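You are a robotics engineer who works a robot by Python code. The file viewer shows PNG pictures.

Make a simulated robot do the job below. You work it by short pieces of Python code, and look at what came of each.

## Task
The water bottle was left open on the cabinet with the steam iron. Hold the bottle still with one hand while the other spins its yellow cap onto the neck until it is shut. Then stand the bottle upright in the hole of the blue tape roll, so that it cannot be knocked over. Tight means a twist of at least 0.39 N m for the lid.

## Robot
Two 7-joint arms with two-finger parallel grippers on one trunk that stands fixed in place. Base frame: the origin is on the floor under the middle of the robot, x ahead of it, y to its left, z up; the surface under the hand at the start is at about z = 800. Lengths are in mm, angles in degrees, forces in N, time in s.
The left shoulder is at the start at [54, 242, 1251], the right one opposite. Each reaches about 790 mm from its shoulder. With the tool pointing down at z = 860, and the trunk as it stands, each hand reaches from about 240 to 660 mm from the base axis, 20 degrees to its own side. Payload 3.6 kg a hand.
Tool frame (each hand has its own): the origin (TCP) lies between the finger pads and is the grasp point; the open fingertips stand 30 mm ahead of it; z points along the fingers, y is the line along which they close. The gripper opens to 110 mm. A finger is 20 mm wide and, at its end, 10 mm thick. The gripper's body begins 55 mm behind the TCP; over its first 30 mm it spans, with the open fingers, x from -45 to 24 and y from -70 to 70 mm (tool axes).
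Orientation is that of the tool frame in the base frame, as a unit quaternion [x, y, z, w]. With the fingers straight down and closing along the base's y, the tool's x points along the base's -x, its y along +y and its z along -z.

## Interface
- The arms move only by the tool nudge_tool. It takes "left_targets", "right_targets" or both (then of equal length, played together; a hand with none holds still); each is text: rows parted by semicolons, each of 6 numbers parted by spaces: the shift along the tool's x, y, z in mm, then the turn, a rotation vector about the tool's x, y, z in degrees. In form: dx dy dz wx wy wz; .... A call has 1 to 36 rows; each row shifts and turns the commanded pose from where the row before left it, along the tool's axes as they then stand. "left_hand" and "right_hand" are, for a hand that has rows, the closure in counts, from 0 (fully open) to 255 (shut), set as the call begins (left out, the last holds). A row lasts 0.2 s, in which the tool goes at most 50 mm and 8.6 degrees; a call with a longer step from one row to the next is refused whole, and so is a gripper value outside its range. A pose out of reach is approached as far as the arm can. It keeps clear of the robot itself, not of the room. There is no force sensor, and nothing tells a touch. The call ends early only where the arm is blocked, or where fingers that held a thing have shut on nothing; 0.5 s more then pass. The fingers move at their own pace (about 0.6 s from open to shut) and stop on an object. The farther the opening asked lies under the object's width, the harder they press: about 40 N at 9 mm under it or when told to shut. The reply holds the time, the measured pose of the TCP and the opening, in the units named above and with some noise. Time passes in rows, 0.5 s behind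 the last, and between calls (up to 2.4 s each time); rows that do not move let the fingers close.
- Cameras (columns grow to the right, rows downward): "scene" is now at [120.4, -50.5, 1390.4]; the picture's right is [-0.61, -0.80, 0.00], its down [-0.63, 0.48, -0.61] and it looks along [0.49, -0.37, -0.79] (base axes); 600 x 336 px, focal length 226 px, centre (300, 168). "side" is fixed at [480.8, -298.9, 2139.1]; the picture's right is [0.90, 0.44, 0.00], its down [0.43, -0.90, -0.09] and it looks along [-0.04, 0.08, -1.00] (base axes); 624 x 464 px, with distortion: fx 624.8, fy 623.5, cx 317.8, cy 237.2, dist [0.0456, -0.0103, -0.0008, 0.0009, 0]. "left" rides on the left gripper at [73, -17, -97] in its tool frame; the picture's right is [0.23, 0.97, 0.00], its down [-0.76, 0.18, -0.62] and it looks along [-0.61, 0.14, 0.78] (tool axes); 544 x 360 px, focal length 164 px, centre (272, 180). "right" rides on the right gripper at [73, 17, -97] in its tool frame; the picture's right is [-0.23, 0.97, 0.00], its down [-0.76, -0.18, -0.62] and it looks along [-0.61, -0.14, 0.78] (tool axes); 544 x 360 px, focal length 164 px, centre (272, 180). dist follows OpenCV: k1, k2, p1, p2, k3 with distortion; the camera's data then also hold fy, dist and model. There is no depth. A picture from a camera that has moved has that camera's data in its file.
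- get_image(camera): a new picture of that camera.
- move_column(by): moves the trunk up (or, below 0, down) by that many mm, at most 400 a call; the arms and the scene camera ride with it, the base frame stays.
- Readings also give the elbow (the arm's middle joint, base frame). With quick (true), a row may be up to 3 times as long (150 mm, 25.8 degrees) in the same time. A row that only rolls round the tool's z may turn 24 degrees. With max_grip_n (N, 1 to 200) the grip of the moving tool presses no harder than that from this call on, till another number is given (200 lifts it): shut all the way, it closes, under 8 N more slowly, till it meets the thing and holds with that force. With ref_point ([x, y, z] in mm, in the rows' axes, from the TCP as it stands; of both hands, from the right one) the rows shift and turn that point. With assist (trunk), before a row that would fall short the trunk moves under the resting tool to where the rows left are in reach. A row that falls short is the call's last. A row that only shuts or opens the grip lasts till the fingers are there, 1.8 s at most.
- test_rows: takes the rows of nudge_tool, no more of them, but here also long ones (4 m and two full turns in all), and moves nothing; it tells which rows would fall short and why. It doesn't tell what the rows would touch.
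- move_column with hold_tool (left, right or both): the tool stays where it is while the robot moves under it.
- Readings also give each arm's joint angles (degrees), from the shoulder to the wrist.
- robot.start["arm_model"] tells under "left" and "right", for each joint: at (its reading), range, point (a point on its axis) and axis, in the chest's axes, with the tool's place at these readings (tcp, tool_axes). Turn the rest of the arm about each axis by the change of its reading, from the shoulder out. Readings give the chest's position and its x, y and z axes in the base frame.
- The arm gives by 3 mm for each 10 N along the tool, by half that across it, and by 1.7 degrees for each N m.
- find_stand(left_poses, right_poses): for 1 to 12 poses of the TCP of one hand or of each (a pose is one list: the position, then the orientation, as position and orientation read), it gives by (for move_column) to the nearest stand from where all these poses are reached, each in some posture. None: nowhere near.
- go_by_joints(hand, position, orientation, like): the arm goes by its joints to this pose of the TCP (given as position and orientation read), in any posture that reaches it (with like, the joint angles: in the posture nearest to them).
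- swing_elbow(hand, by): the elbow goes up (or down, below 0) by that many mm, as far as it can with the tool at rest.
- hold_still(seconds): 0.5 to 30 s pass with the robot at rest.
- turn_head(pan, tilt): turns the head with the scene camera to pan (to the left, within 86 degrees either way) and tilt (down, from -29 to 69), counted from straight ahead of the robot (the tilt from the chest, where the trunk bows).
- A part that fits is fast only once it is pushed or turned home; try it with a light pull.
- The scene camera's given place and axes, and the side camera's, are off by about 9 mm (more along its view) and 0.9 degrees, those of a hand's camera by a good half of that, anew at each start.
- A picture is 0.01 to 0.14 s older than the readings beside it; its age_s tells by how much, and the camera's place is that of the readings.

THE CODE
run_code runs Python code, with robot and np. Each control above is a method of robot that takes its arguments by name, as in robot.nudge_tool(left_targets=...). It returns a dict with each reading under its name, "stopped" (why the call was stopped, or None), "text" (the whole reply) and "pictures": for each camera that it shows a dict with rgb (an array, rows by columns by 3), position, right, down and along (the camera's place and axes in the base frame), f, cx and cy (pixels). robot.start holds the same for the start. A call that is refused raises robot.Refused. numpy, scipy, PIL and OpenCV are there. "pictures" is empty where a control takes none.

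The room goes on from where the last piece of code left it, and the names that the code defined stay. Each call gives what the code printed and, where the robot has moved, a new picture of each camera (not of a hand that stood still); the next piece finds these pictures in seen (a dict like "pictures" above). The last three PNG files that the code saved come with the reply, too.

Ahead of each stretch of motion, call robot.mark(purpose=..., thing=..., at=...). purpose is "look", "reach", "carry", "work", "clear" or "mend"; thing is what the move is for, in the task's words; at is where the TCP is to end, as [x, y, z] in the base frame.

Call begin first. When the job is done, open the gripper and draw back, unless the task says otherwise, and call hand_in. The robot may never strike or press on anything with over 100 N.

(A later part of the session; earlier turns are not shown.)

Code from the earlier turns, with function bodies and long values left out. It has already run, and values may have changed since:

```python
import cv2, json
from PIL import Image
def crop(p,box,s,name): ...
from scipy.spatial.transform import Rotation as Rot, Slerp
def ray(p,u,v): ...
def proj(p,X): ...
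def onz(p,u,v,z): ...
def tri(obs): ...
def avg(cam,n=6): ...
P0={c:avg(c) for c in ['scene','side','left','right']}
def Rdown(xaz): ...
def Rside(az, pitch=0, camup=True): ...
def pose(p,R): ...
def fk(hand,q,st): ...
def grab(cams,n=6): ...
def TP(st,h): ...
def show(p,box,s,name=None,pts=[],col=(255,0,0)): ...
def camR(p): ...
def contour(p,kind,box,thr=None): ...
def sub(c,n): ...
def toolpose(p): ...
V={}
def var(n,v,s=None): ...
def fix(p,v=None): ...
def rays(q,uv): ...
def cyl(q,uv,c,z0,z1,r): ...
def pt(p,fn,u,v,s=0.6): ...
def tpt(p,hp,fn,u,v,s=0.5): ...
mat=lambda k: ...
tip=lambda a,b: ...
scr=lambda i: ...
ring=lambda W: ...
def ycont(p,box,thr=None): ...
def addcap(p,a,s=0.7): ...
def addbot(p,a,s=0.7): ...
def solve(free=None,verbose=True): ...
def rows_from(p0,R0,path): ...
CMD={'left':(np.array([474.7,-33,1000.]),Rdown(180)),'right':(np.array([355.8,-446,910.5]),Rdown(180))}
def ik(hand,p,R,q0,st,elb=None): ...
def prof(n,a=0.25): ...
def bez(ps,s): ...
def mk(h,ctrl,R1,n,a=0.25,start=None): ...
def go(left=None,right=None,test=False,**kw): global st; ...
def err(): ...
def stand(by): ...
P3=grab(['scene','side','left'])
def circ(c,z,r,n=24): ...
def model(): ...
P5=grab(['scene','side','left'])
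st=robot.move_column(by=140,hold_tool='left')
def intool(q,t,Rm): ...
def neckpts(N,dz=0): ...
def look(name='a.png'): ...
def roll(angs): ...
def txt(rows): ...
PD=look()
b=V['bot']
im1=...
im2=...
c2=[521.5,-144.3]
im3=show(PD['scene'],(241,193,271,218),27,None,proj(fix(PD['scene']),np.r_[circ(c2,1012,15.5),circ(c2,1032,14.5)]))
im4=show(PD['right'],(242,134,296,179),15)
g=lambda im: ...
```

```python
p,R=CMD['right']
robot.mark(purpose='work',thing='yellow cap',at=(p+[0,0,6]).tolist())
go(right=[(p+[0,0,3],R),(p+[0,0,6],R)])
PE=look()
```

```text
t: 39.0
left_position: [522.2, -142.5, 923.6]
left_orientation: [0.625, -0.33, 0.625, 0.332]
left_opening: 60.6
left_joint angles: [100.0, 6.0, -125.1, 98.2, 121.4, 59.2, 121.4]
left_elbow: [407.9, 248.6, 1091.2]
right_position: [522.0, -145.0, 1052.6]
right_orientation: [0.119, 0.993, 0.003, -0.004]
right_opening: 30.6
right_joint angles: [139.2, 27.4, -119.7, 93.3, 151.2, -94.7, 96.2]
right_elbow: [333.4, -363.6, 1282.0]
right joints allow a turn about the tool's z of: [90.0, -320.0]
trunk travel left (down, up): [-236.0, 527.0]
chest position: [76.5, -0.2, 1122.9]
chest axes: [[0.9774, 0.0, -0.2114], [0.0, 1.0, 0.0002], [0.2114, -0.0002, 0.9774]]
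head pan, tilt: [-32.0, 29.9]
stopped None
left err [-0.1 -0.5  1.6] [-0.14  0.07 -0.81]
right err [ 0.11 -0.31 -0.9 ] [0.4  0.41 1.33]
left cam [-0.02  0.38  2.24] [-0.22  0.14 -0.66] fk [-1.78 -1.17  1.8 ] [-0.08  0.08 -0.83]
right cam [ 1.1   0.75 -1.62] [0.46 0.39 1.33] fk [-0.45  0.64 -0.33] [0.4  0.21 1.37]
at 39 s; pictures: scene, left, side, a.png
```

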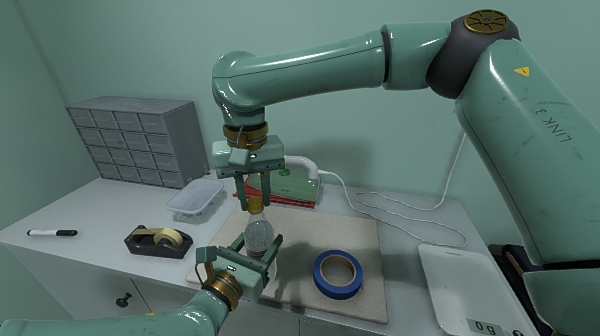

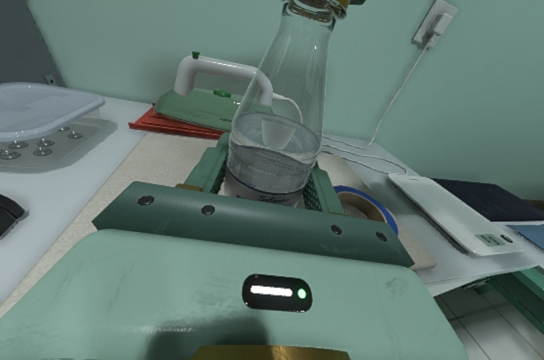

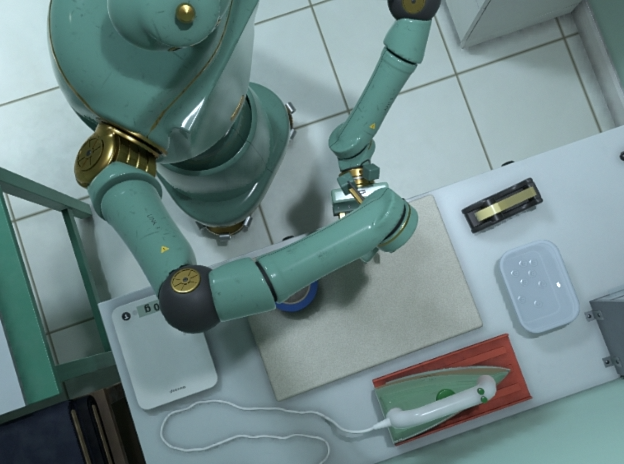

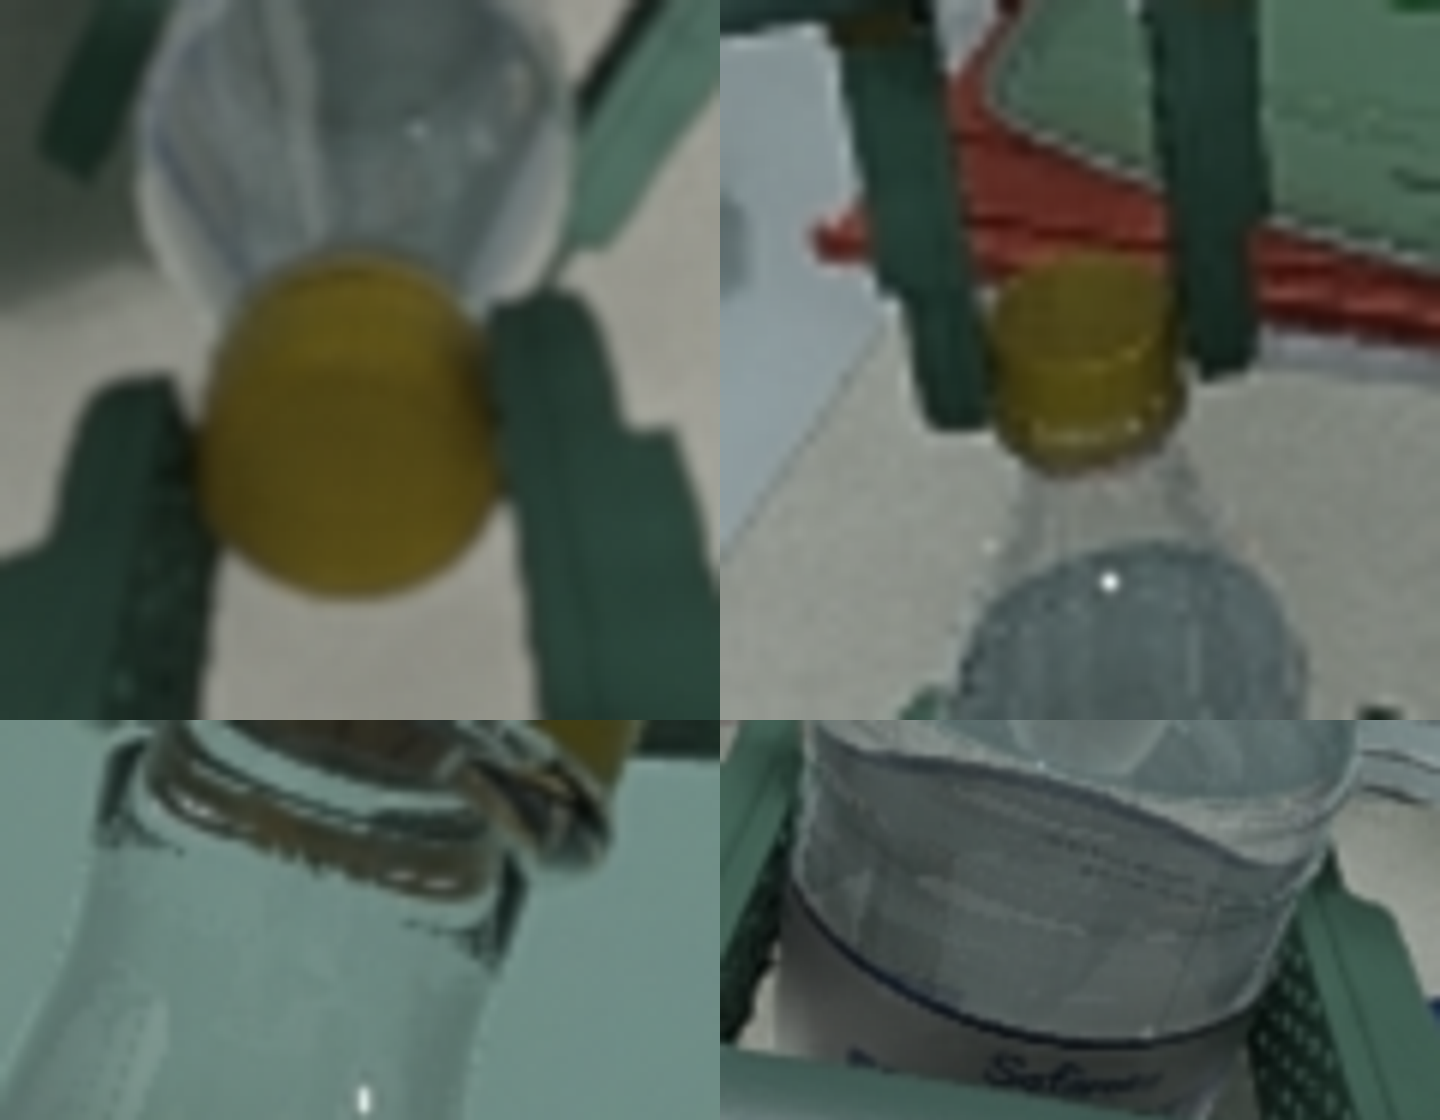

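```python
p,R=CMD['right']
pr=[(p,R),(p,R)]+mk('right',[p+[0,0,45],p+[0,-20,45],[510,-300,1085],[500,-410,1070]],R,13,0.4)
RT=Rside(-70);T=np.r_[V['tape'][:2],922.0]-RT.apply([0,0,1.3])
pL=CMD['left'][0]
pl=[CMD['left']]*9+mk('left',[pL+[0,0,55],pL+[-5,-8,50],T+[25,35,45],T+[0,0,38]],RT,13,0.35)
for i,(a,_) in enumerate(pl):
    b_=pr[min(i,len(pr)-1)][0];print(a.round(0),np.linalg.norm(a[:2]-T[:2]).round(0),b_.round(0),np.linalg.norm(a[:2]-b_[:2]).round(0))
zt=RT.apply([0,0,1])
go(left=pl+[(T,RT),(T-110*zt+[0,0,20],RT)],right=pr,test=True)
```

```text
[ 522. -142.  922.] 174.0 [ 522. -145. 1054.] 3.0
[ 522. -142.  922.] 174.0 [ 522. -145. 1054.] 3.0
[ 522. -142.  922.] 174.0 [ 522. -145. 1057.] 3.0
[ 522. -142.  922.] 174.0 [ 522. -146. 1068.] 4.0
[ 522. -142.  922.] 174.0 [ 521. -155. 1082.] 13.0
[ 522. -142.  922.] 174.0 [ 520. -179. 1090.] 37.0
[ 522. -142.  922.] 174.0 [ 517. -211. 1090.] 69.0
[ 522. -142.  922.] 174.0 [ 514. -248. 1088.] 106.0
[ 522. -142.  922.] 174.0 [ 511. -285. 1085.] 143.0
[ 522. -142.  925.] 174.0 [ 508. -322. 1081.] 180.0
[ 522. -142.  933.] 174.0 [ 505. -354. 1077.] 212.0
[ 521. -144.  946.] 172.0 [ 503. -378. 1074.] 235.0
[ 515. -152.  961.] 162.0 [ 501. -396. 1072.] 244.0
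[ 502. -171.  967.] 139.0 [ 500. -406. 1070.] 235.0
[ 489. -191.  968.] 115.0 [ 500. -410. 1070.] 219.0
[ 475. -211.  968.] 91.0 [ 500. -410. 1070.] 200.0
[ 461. -231.  966.] 66.0 [ 500. -410. 1070.] 183.0
[ 448. -251.  965.] 42.0 [ 500. -410. 1070.] 168.0
[ 437. -266.  963.] 24.0 [ 500. -410. 1070.] 157.0
[ 429. -277.  961.] 11.0 [ 500. -410. 1070.] 151.0
[ 425. -283.  960.] 3.0 [ 500. -410. 1070.] 147.0
[ 423. -285.  960.] 0.0 [ 500. -410. 1070.] 146.0
every row is in reach
at 39 s; pictures: scene, side
```

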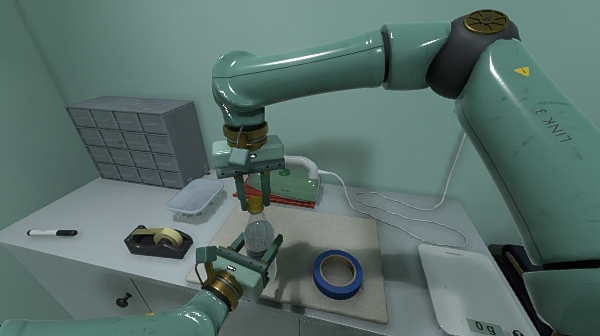

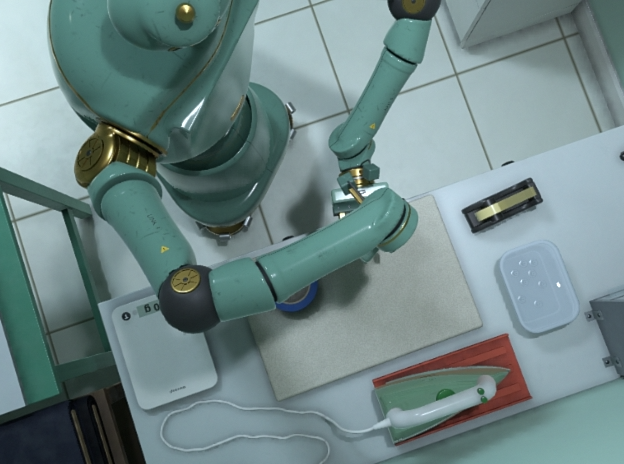

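```python
robot.mark(purpose='clear',thing='yellow cap',at=[500,-410,1070])
go(right=pr,right_hand=0)
if st['stopped'] is None and st['right_elbow'][2]>1130:
    robot.mark(purpose='carry',thing='water bottle',at=T.tolist())
    go(left=pl[9:])
PF=grab(['scene','side','left','right'],4)
tp=V['tape']
def tapeview(Q,dz):
    m=np.r_[circ(tp,tp[2],42.1,36),circ(tp,816+dz,31),circ(tp,1031.5+dz,14.5)]
    ims=[]
    for cam,w,s in [('scene',66,6),('side',44,9)]:
        q=fix(Q[cam]);c=proj(q,np.r_[tp[:2],930])[0].astype(int);ims.append(show(Q[cam],(c[0]-w,c[1]-w,c[0]+w,c[1]+w),s,None,proj(q,m)))
    Image.fromarray(np.hstack(ims)).save('a.png')
    show(Q['right'],(244,0,544,200),5,'b.png',proj(fix(Q['right']),m[:60]))
tapeview(PF,38)
```

```text
t: 42.9
left_position: [522.2, -142.7, 921.8]
left_orientation: [0.629, -0.323, 0.629, 0.323]
left_opening: 60.6
left_joint angles: [99.7, 5.6, -125.2, 98.3, 122.6, 61.0, 119.4]
left_elbow: [407.0, 247.8, 1088.7]
right_position: [499.6, -408.5, 1071.1]
right_orientation: [0.13, 0.991, 0.0, -0.001]
right_opening: 109.7
right_joint angles: [143.7, 62.5, -120.8, 91.8, 148.7, -119.1, 80.7]
right_elbow: [229.5, -506.6, 1219.4]
right joints allow a turn about the tool's z of: [100.0, -290.0]
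trunk travel left (down, up): [-236.0, 527.0]
chest position: [76.0, -0.1, 1123.6]
chest axes: [[0.9776, 0.0, -0.2104], [0.0, 1.0, 0.0001], [0.2104, -0.0001, 0.9776]]
head pan, tilt: [-32.0, 29.9]
stopped None
left err [-0.1 -0.7 -0.2] [0.   0.   0.64]
right err [-0.4  1.5  1.1] [0.01 0.11 0.05]
t: 45.8
left_position: [423.9, -285.6, 959.0]
left_orientation: [0.579, -0.404, 0.581, 0.406]
left_opening: 60.6
left_joint angles: [99.0, -12.5, -117.2, 90.2, 130.1, 49.6, 118.6]
left_elbow: [392.0, 146.6, 1089.2]
right_position: [499.7, -408.7, 1070.9]
right_orientation: [0.13, 0.991, 0.0, -0.001]
right_opening: 109.7
right_joint angles: [143.9, 62.5, -120.8, 91.8, 148.9, -119.3, 80.8]
right_elbow: [229.5, -506.6, 1219.4]
left joints allow a turn about the tool's z of: [310.0, -120.0]
trunk travel left (down, up): [-236.0, 527.0]
chest position: [76.4, -0.6, 1122.8]
chest axes: [[0.9774, 0.0001, -0.2113], [0.0, 1.0, 0.0005], [0.2113, -0.0005, 0.9774]]
head pan, tilt: [-32.0, 29.9]
stopped None
left err [ 0.63 -0.17 -1.  ] [-0.23 -0.04  0.15]
right err [-0.3  1.3  0.9] [0.01 0.11 0.05]
at 46 s; pictures: scene, right, left, side, a.png, b.png
```

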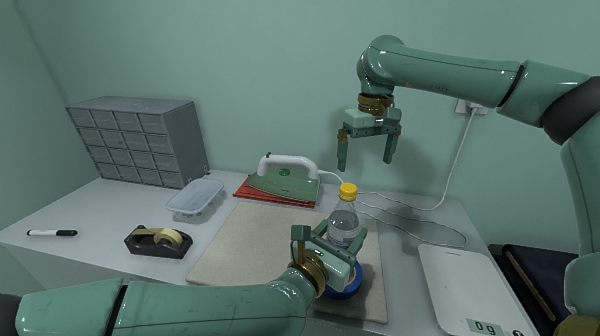

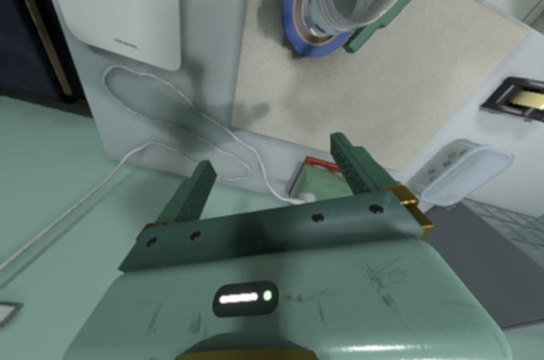

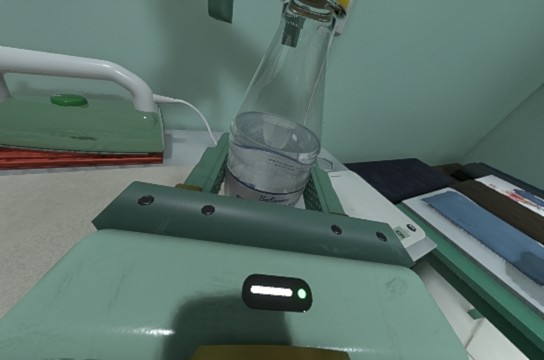

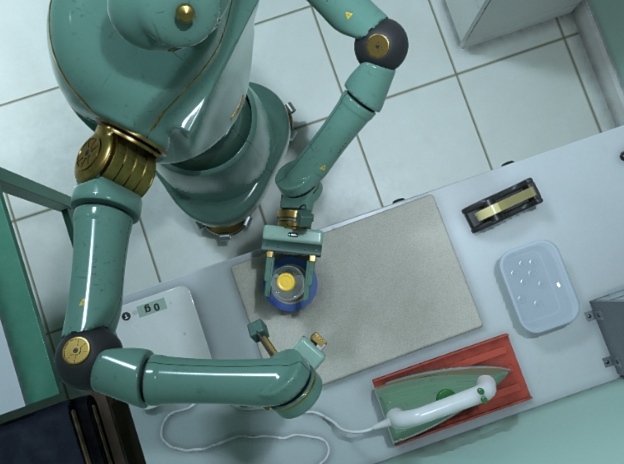

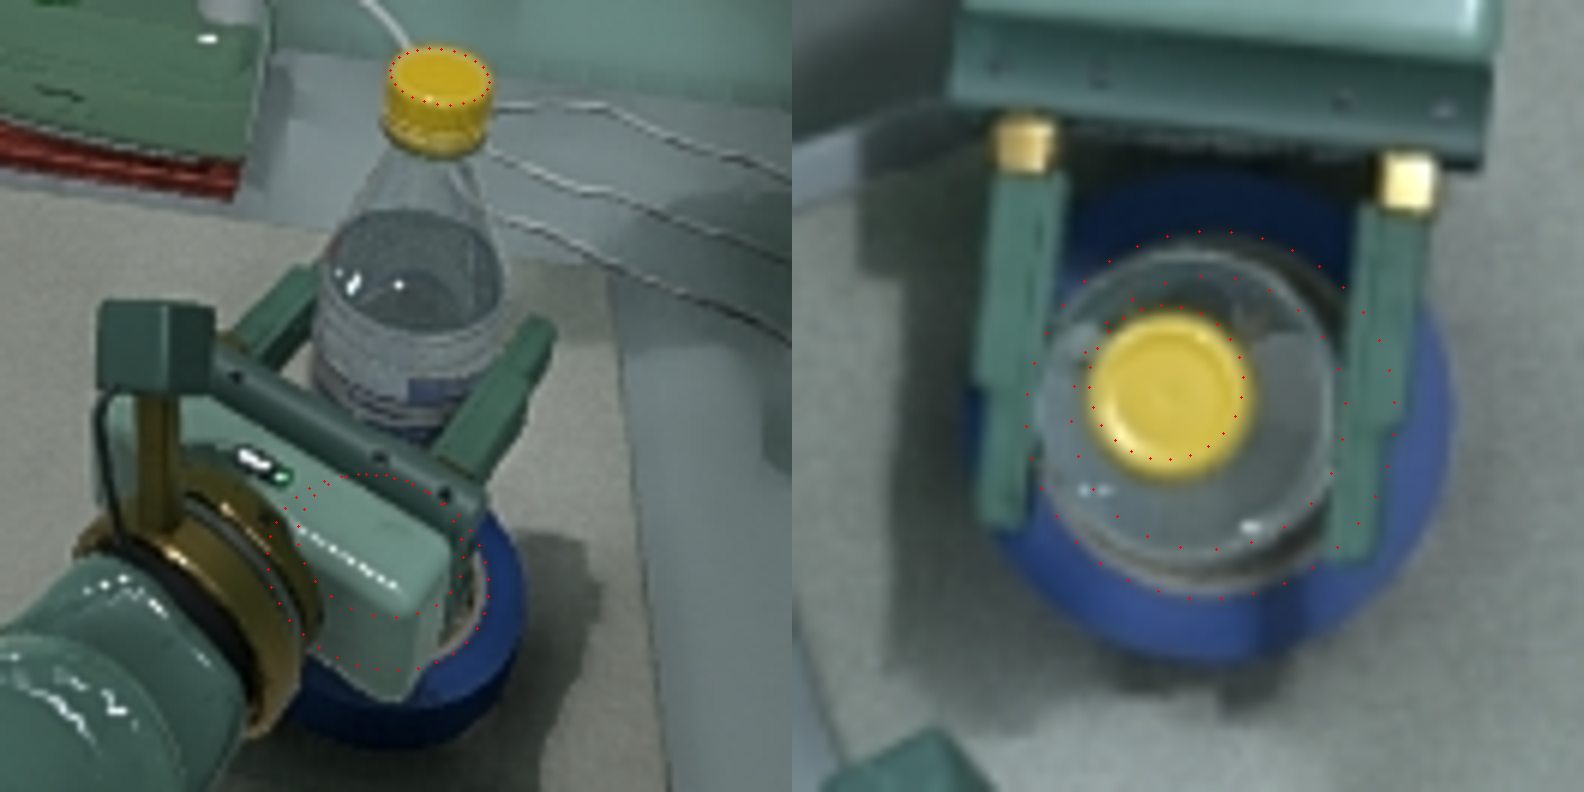

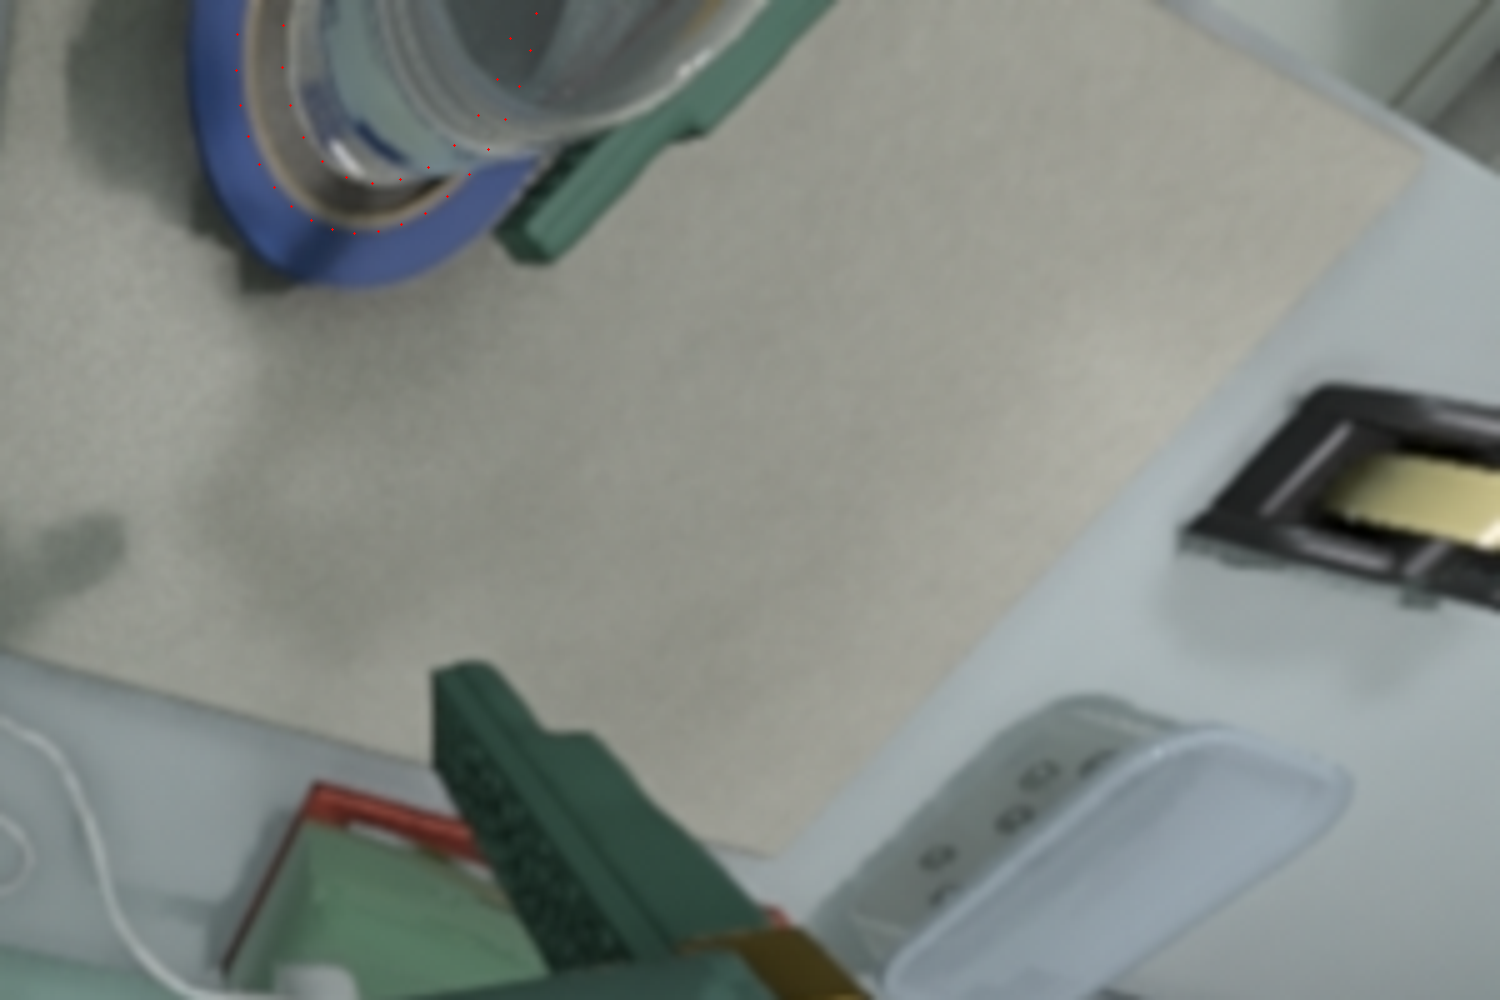

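```python
go(left=mk('left',[T+[-0.4,0.6,-0.2]],RT,7,0.4))
PG=grab(['scene','side','left','right'],3)
tapeview(PG,0)
```

```text
t: 47.4
left_position: [423.9, -285.5, 923.3]
left_orientation: [0.578, -0.403, 0.582, 0.406]
left_opening: 60.6
left_joint angles: [90.6, -11.5, -116.5, 86.4, 124.2, 47.0, 117.8]
left_elbow: [386.9, 152.7, 1044.5]
right_position: [499.1, -410.6, 1070.6]
right_orientation: [0.13, 0.991, 0.0, -0.001]
right_opening: 109.7
right_joint angles: [144.1, 62.6, -120.8, 91.8, 149.0, -119.5, 80.9]
right_elbow: [229.9, -508.0, 1218.4]
left joints allow a turn about the tool's z of: [300.0, -120.0]
trunk travel left (down, up): [-236.0, 527.0]
chest position: [78.4, -0.2, 1122.2]
chest axes: [[0.9773, 0.0001, -0.2121], [0.0, 1.0, 0.0003], [0.2121, -0.0003, 0.9773]]
head pan, tilt: [-32.0, 29.9]
stopped None
left err [ 1.03 -0.67  1.5 ] [-0.39 -0.13  0.22]
right err [-0.9 -0.6  0.6] [0.01 0.11 0.05]
at 47 s; pictures: scene, left, side, a.png, b.png
```

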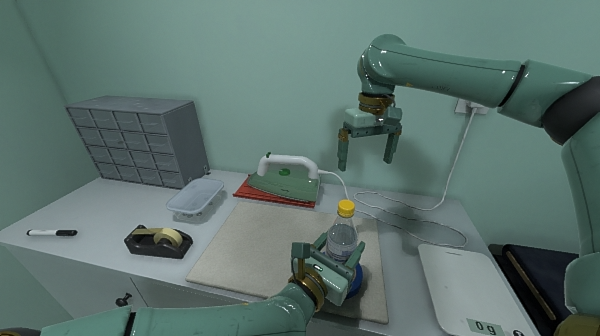

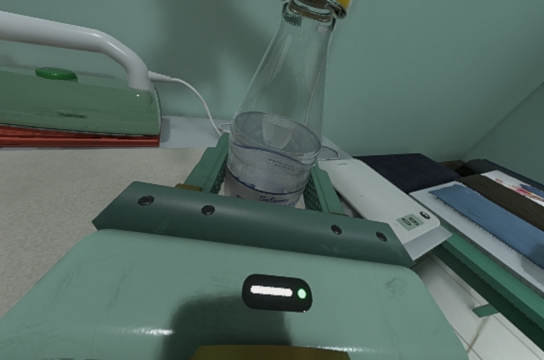

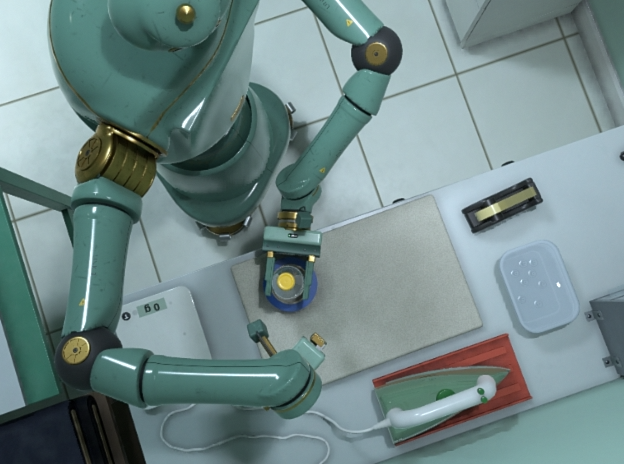

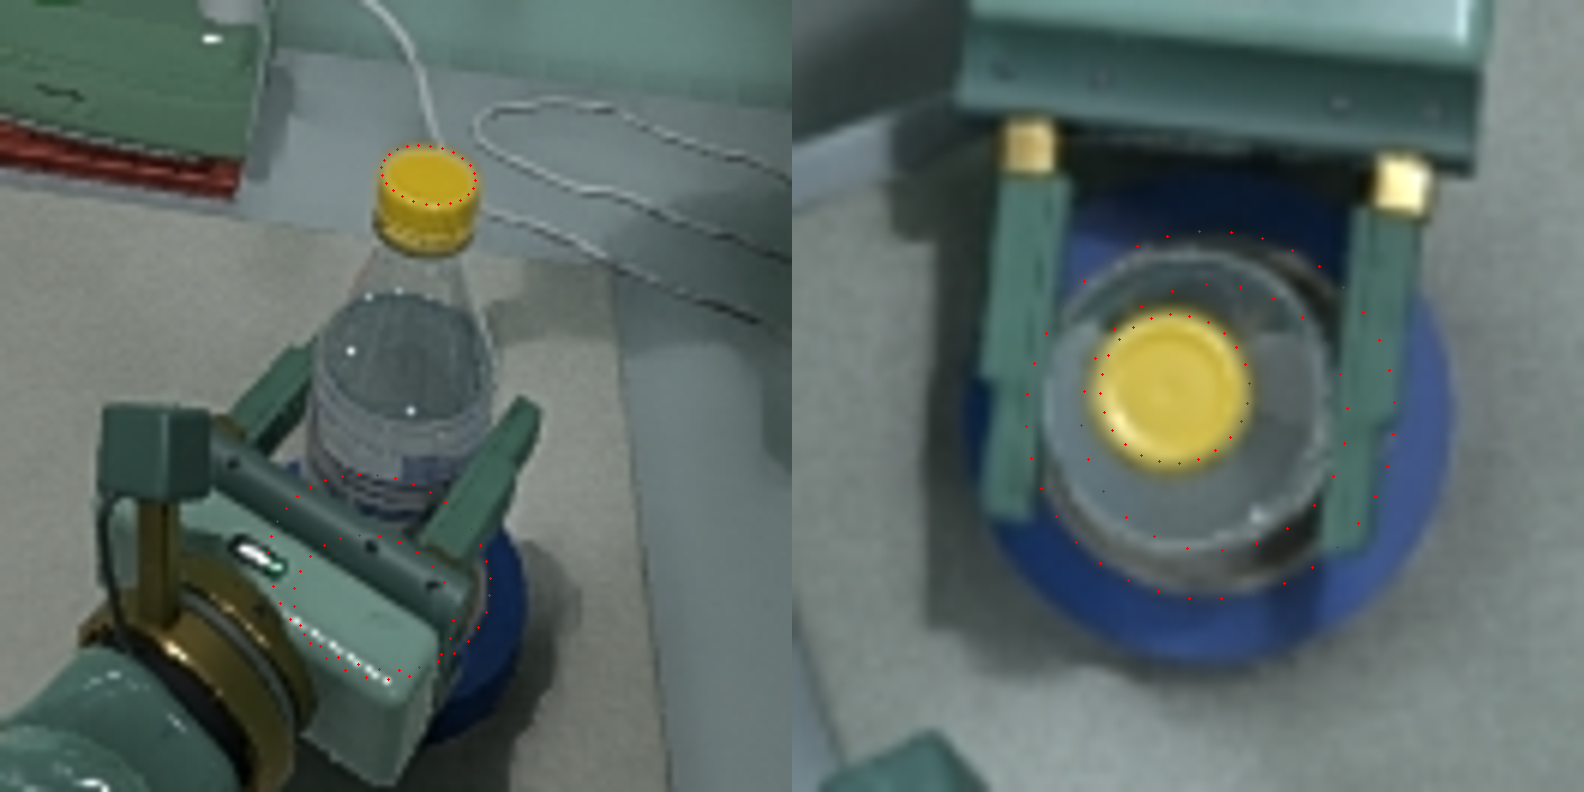

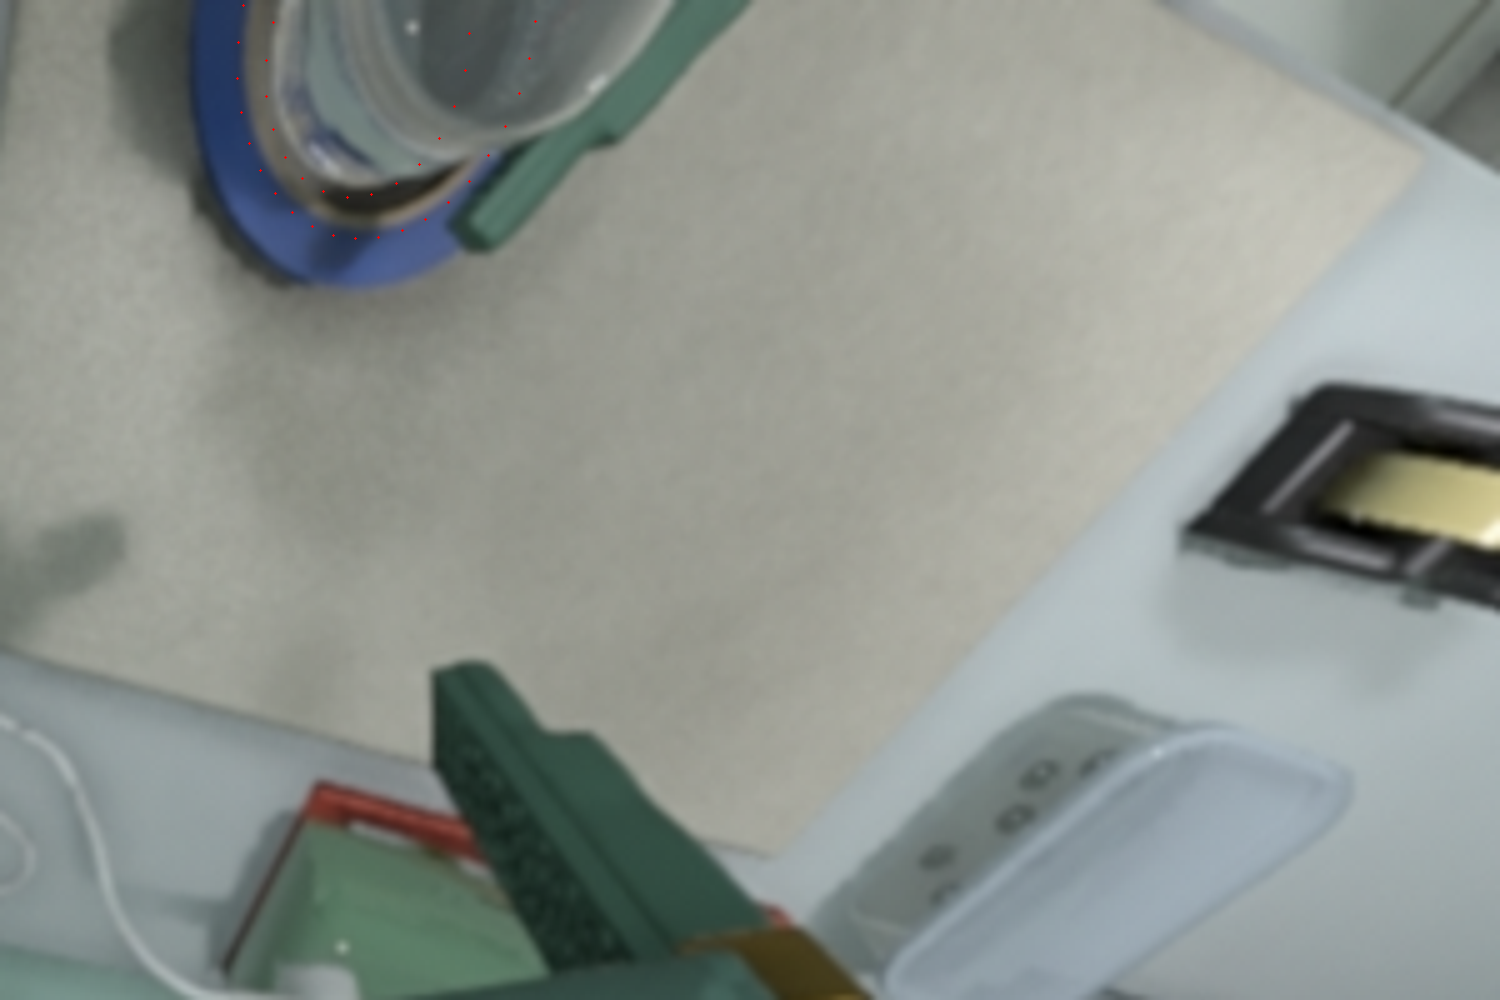

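```python
p,R=CMD['left'];end=p-160*zt+[0,0,20]
robot.mark(purpose='clear',thing='water bottle',at=end.tolist())
go(left=[(p,R),(p,R)]+mk('left',[p-80*zt,end],R,9,0.45),left_hand=0)
PH=grab(['scene','side','left','right'],4)
tapeview(PH,0)
Image.fromarray(np.hstack([show(PH['left'],(190,0,360,200),5),show(PH['left'],(265,0,315,50),20)])).save('b.png')
```

```text
t: 50.5
left_position: [366.6, -135.6, 942.5]
left_orientation: [0.579, -0.407, 0.58, 0.405]
left_opening: 110.0
left_joint angles: [95.8, 12.1, -122.4, 123.4, 118.5, 61.7, 103.4]
left_elbow: [403.8, 282.3, 1070.5]
right_position: [498.7, -410.4, 1070.7]
right_orientation: [0.13, 0.991, 0.0, -0.001]
right_opening: 109.7
right_joint angles: [143.9, 62.6, -120.8, 91.8, 148.9, -119.3, 80.8]
right_elbow: [230.0, -505.1, 1220.0]
left joints allow a turn about the tool's z of: [290.0, -130.0]
trunk travel left (down, up): [-236.0, 527.0]
chest position: [75.1, 0.2, 1123.1]
chest axes: [[0.9776, 0.0, -0.2106], [0.0, 1.0, 0.0002], [0.2106, -0.0002, 0.9776]]
head pan, tilt: [-32.0, 29.9]
stopped None
left err [-1.54 -1.12  0.7 ] [ 0.09 -0.16 -0.03]
right err [-1.3 -0.4  0.7] [0.01 0.11 0.05]
at 51 s; pictures: scene, left, side, a.png, b.png
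```

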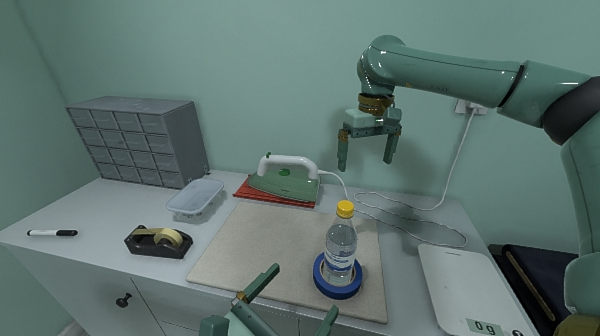

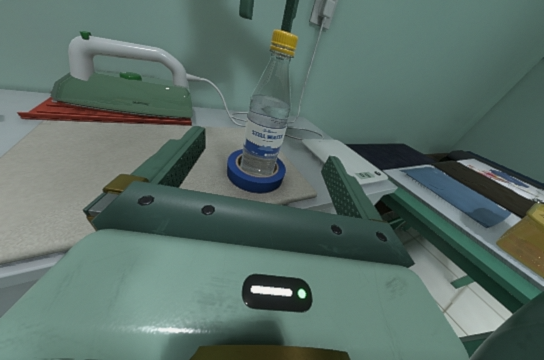

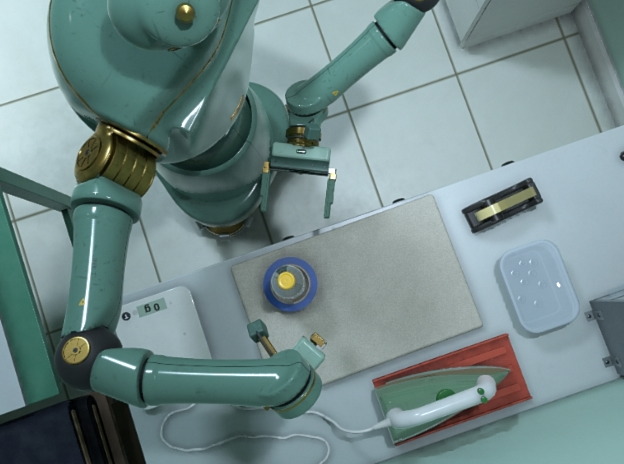

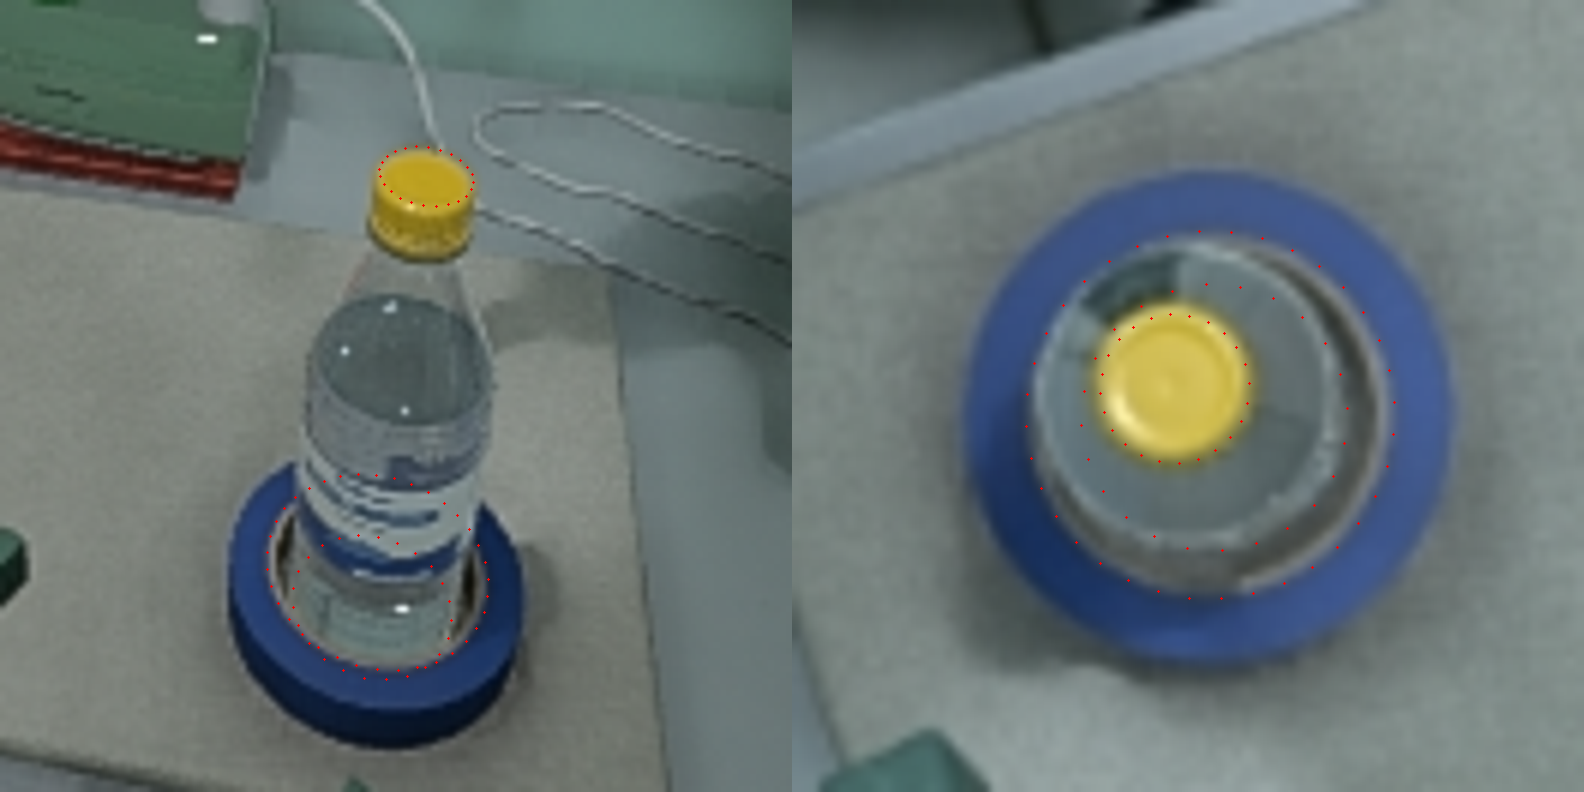

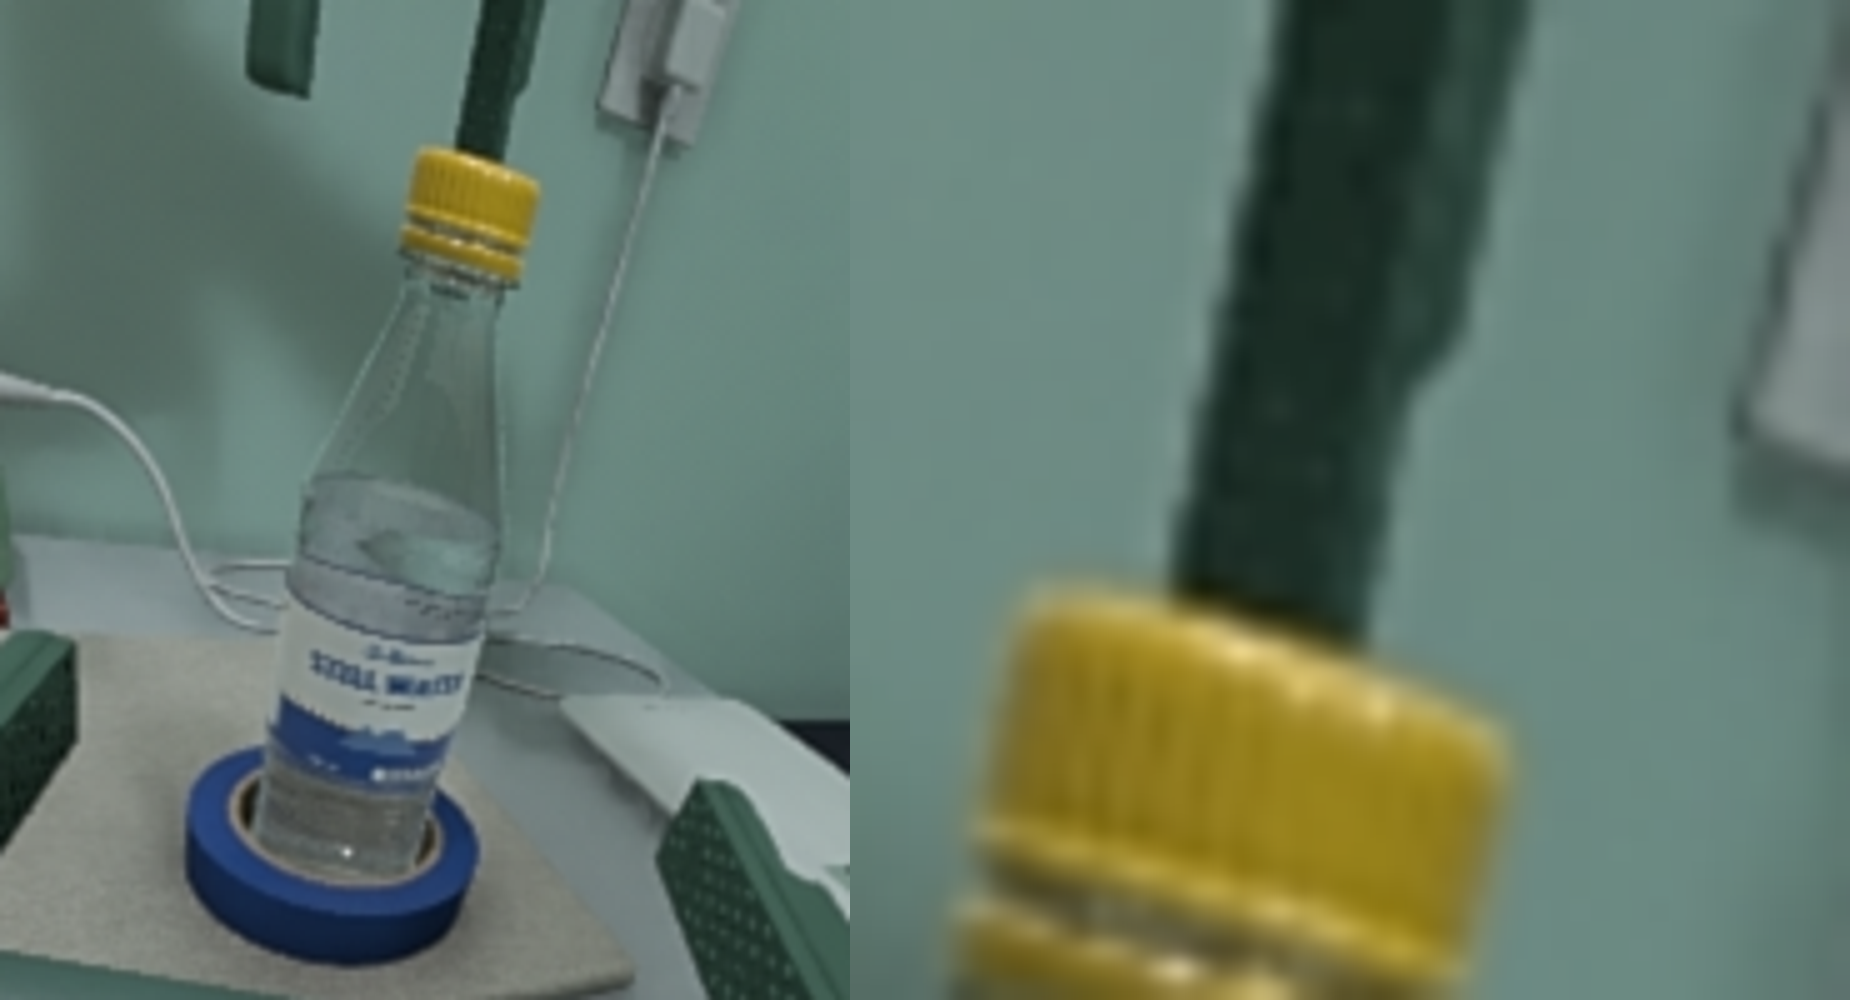

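```python
def ortho(p,c,z0=1005,z1=1040,s=20):
    q=fix(p);d=np.r_[np.array(c)-q['position'][:2],0];d/=np.linalg.norm(d);e=np.array([d[1],-d[0],0])
    xs=np.arange(-20,20,1/s);zs=np.arange(z1,z0,-1/s);X,Z=np.meshgrid(xs,zs)
    Pw=np.r_[c,0]+X.reshape(-1,1)*e+Z.reshape(-1,1)*[0,0,1];uv=proj(q,Pw).astype(np.float32)-0.5
    im=cv2.remap(p['rgb'].astype(np.float32),uv[:,0].reshape(X.shape),uv[:,1].reshape(X.shape),cv2.INTER_CUBIC).clip(0,255).astype(np.uint8)
    for z in range(z0,z1,5): im[min((z1-z)*s,len(zs)-1),::6]=(255,0,0);cv2.putText(im,str(z),(2,(z1-z)*s-3),0,0.5,(255,255,255))
    return im
Image.fromarray(np.hstack([ortho(P3['left'],V['bot'][:2]),ortho(PH['left'],[423.5,-285.5])])).save('a.png')
Image.fromarray(np.hstack([P0['side']['rgb'],PH['side']['rgb']]).astype(np.uint8)).save('b.png')
```

```text
at 51 s; pictures: a.png, b.png
```

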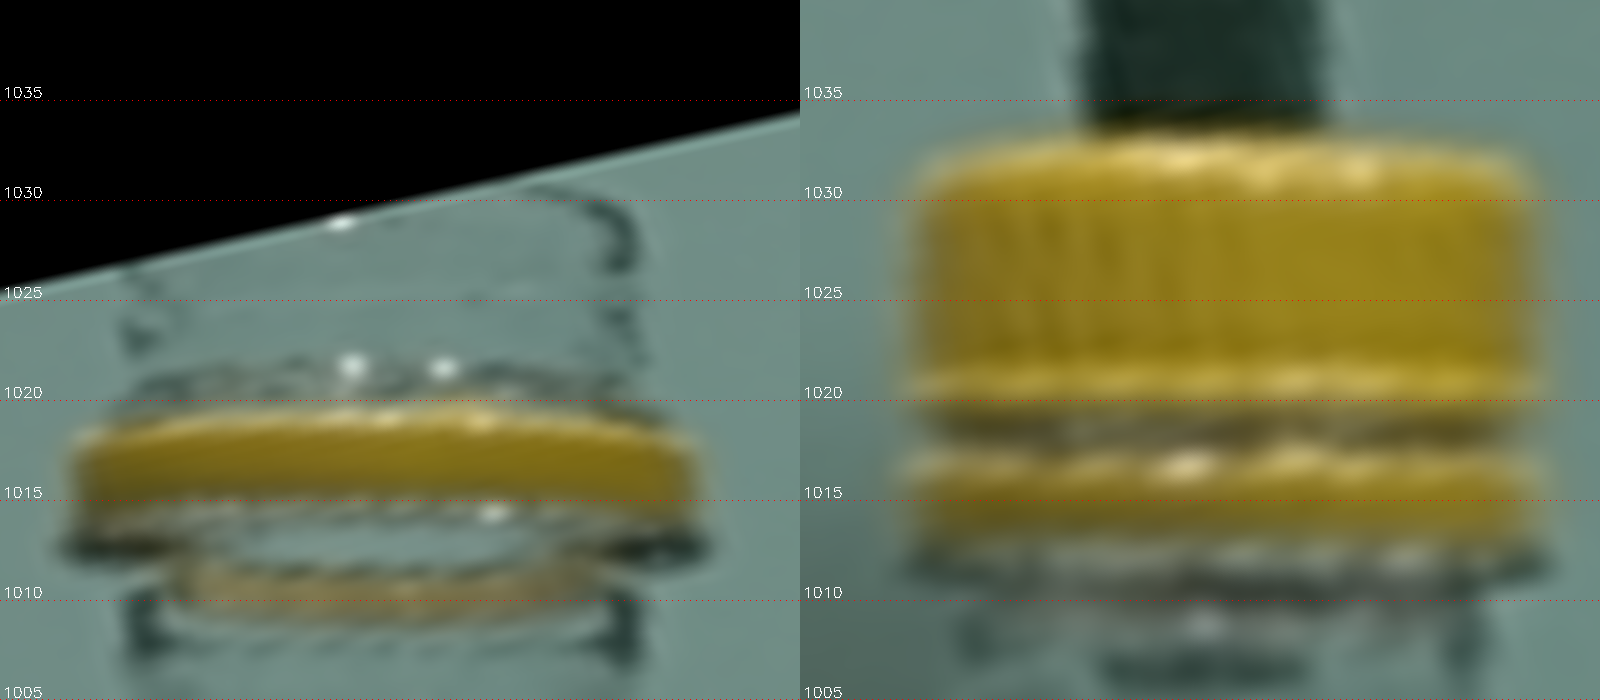

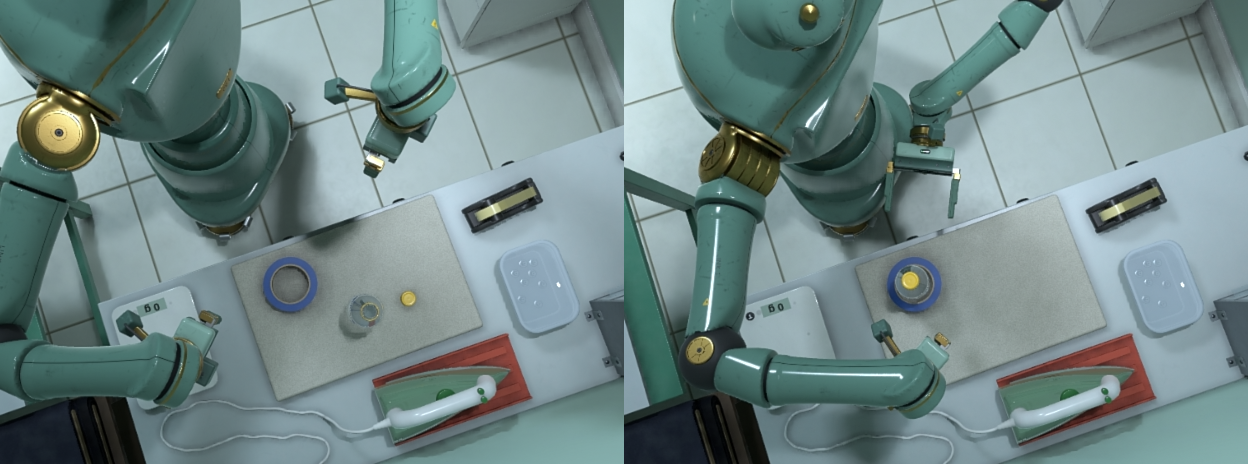

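Request:
hand_in()

```text
Handed in.
```

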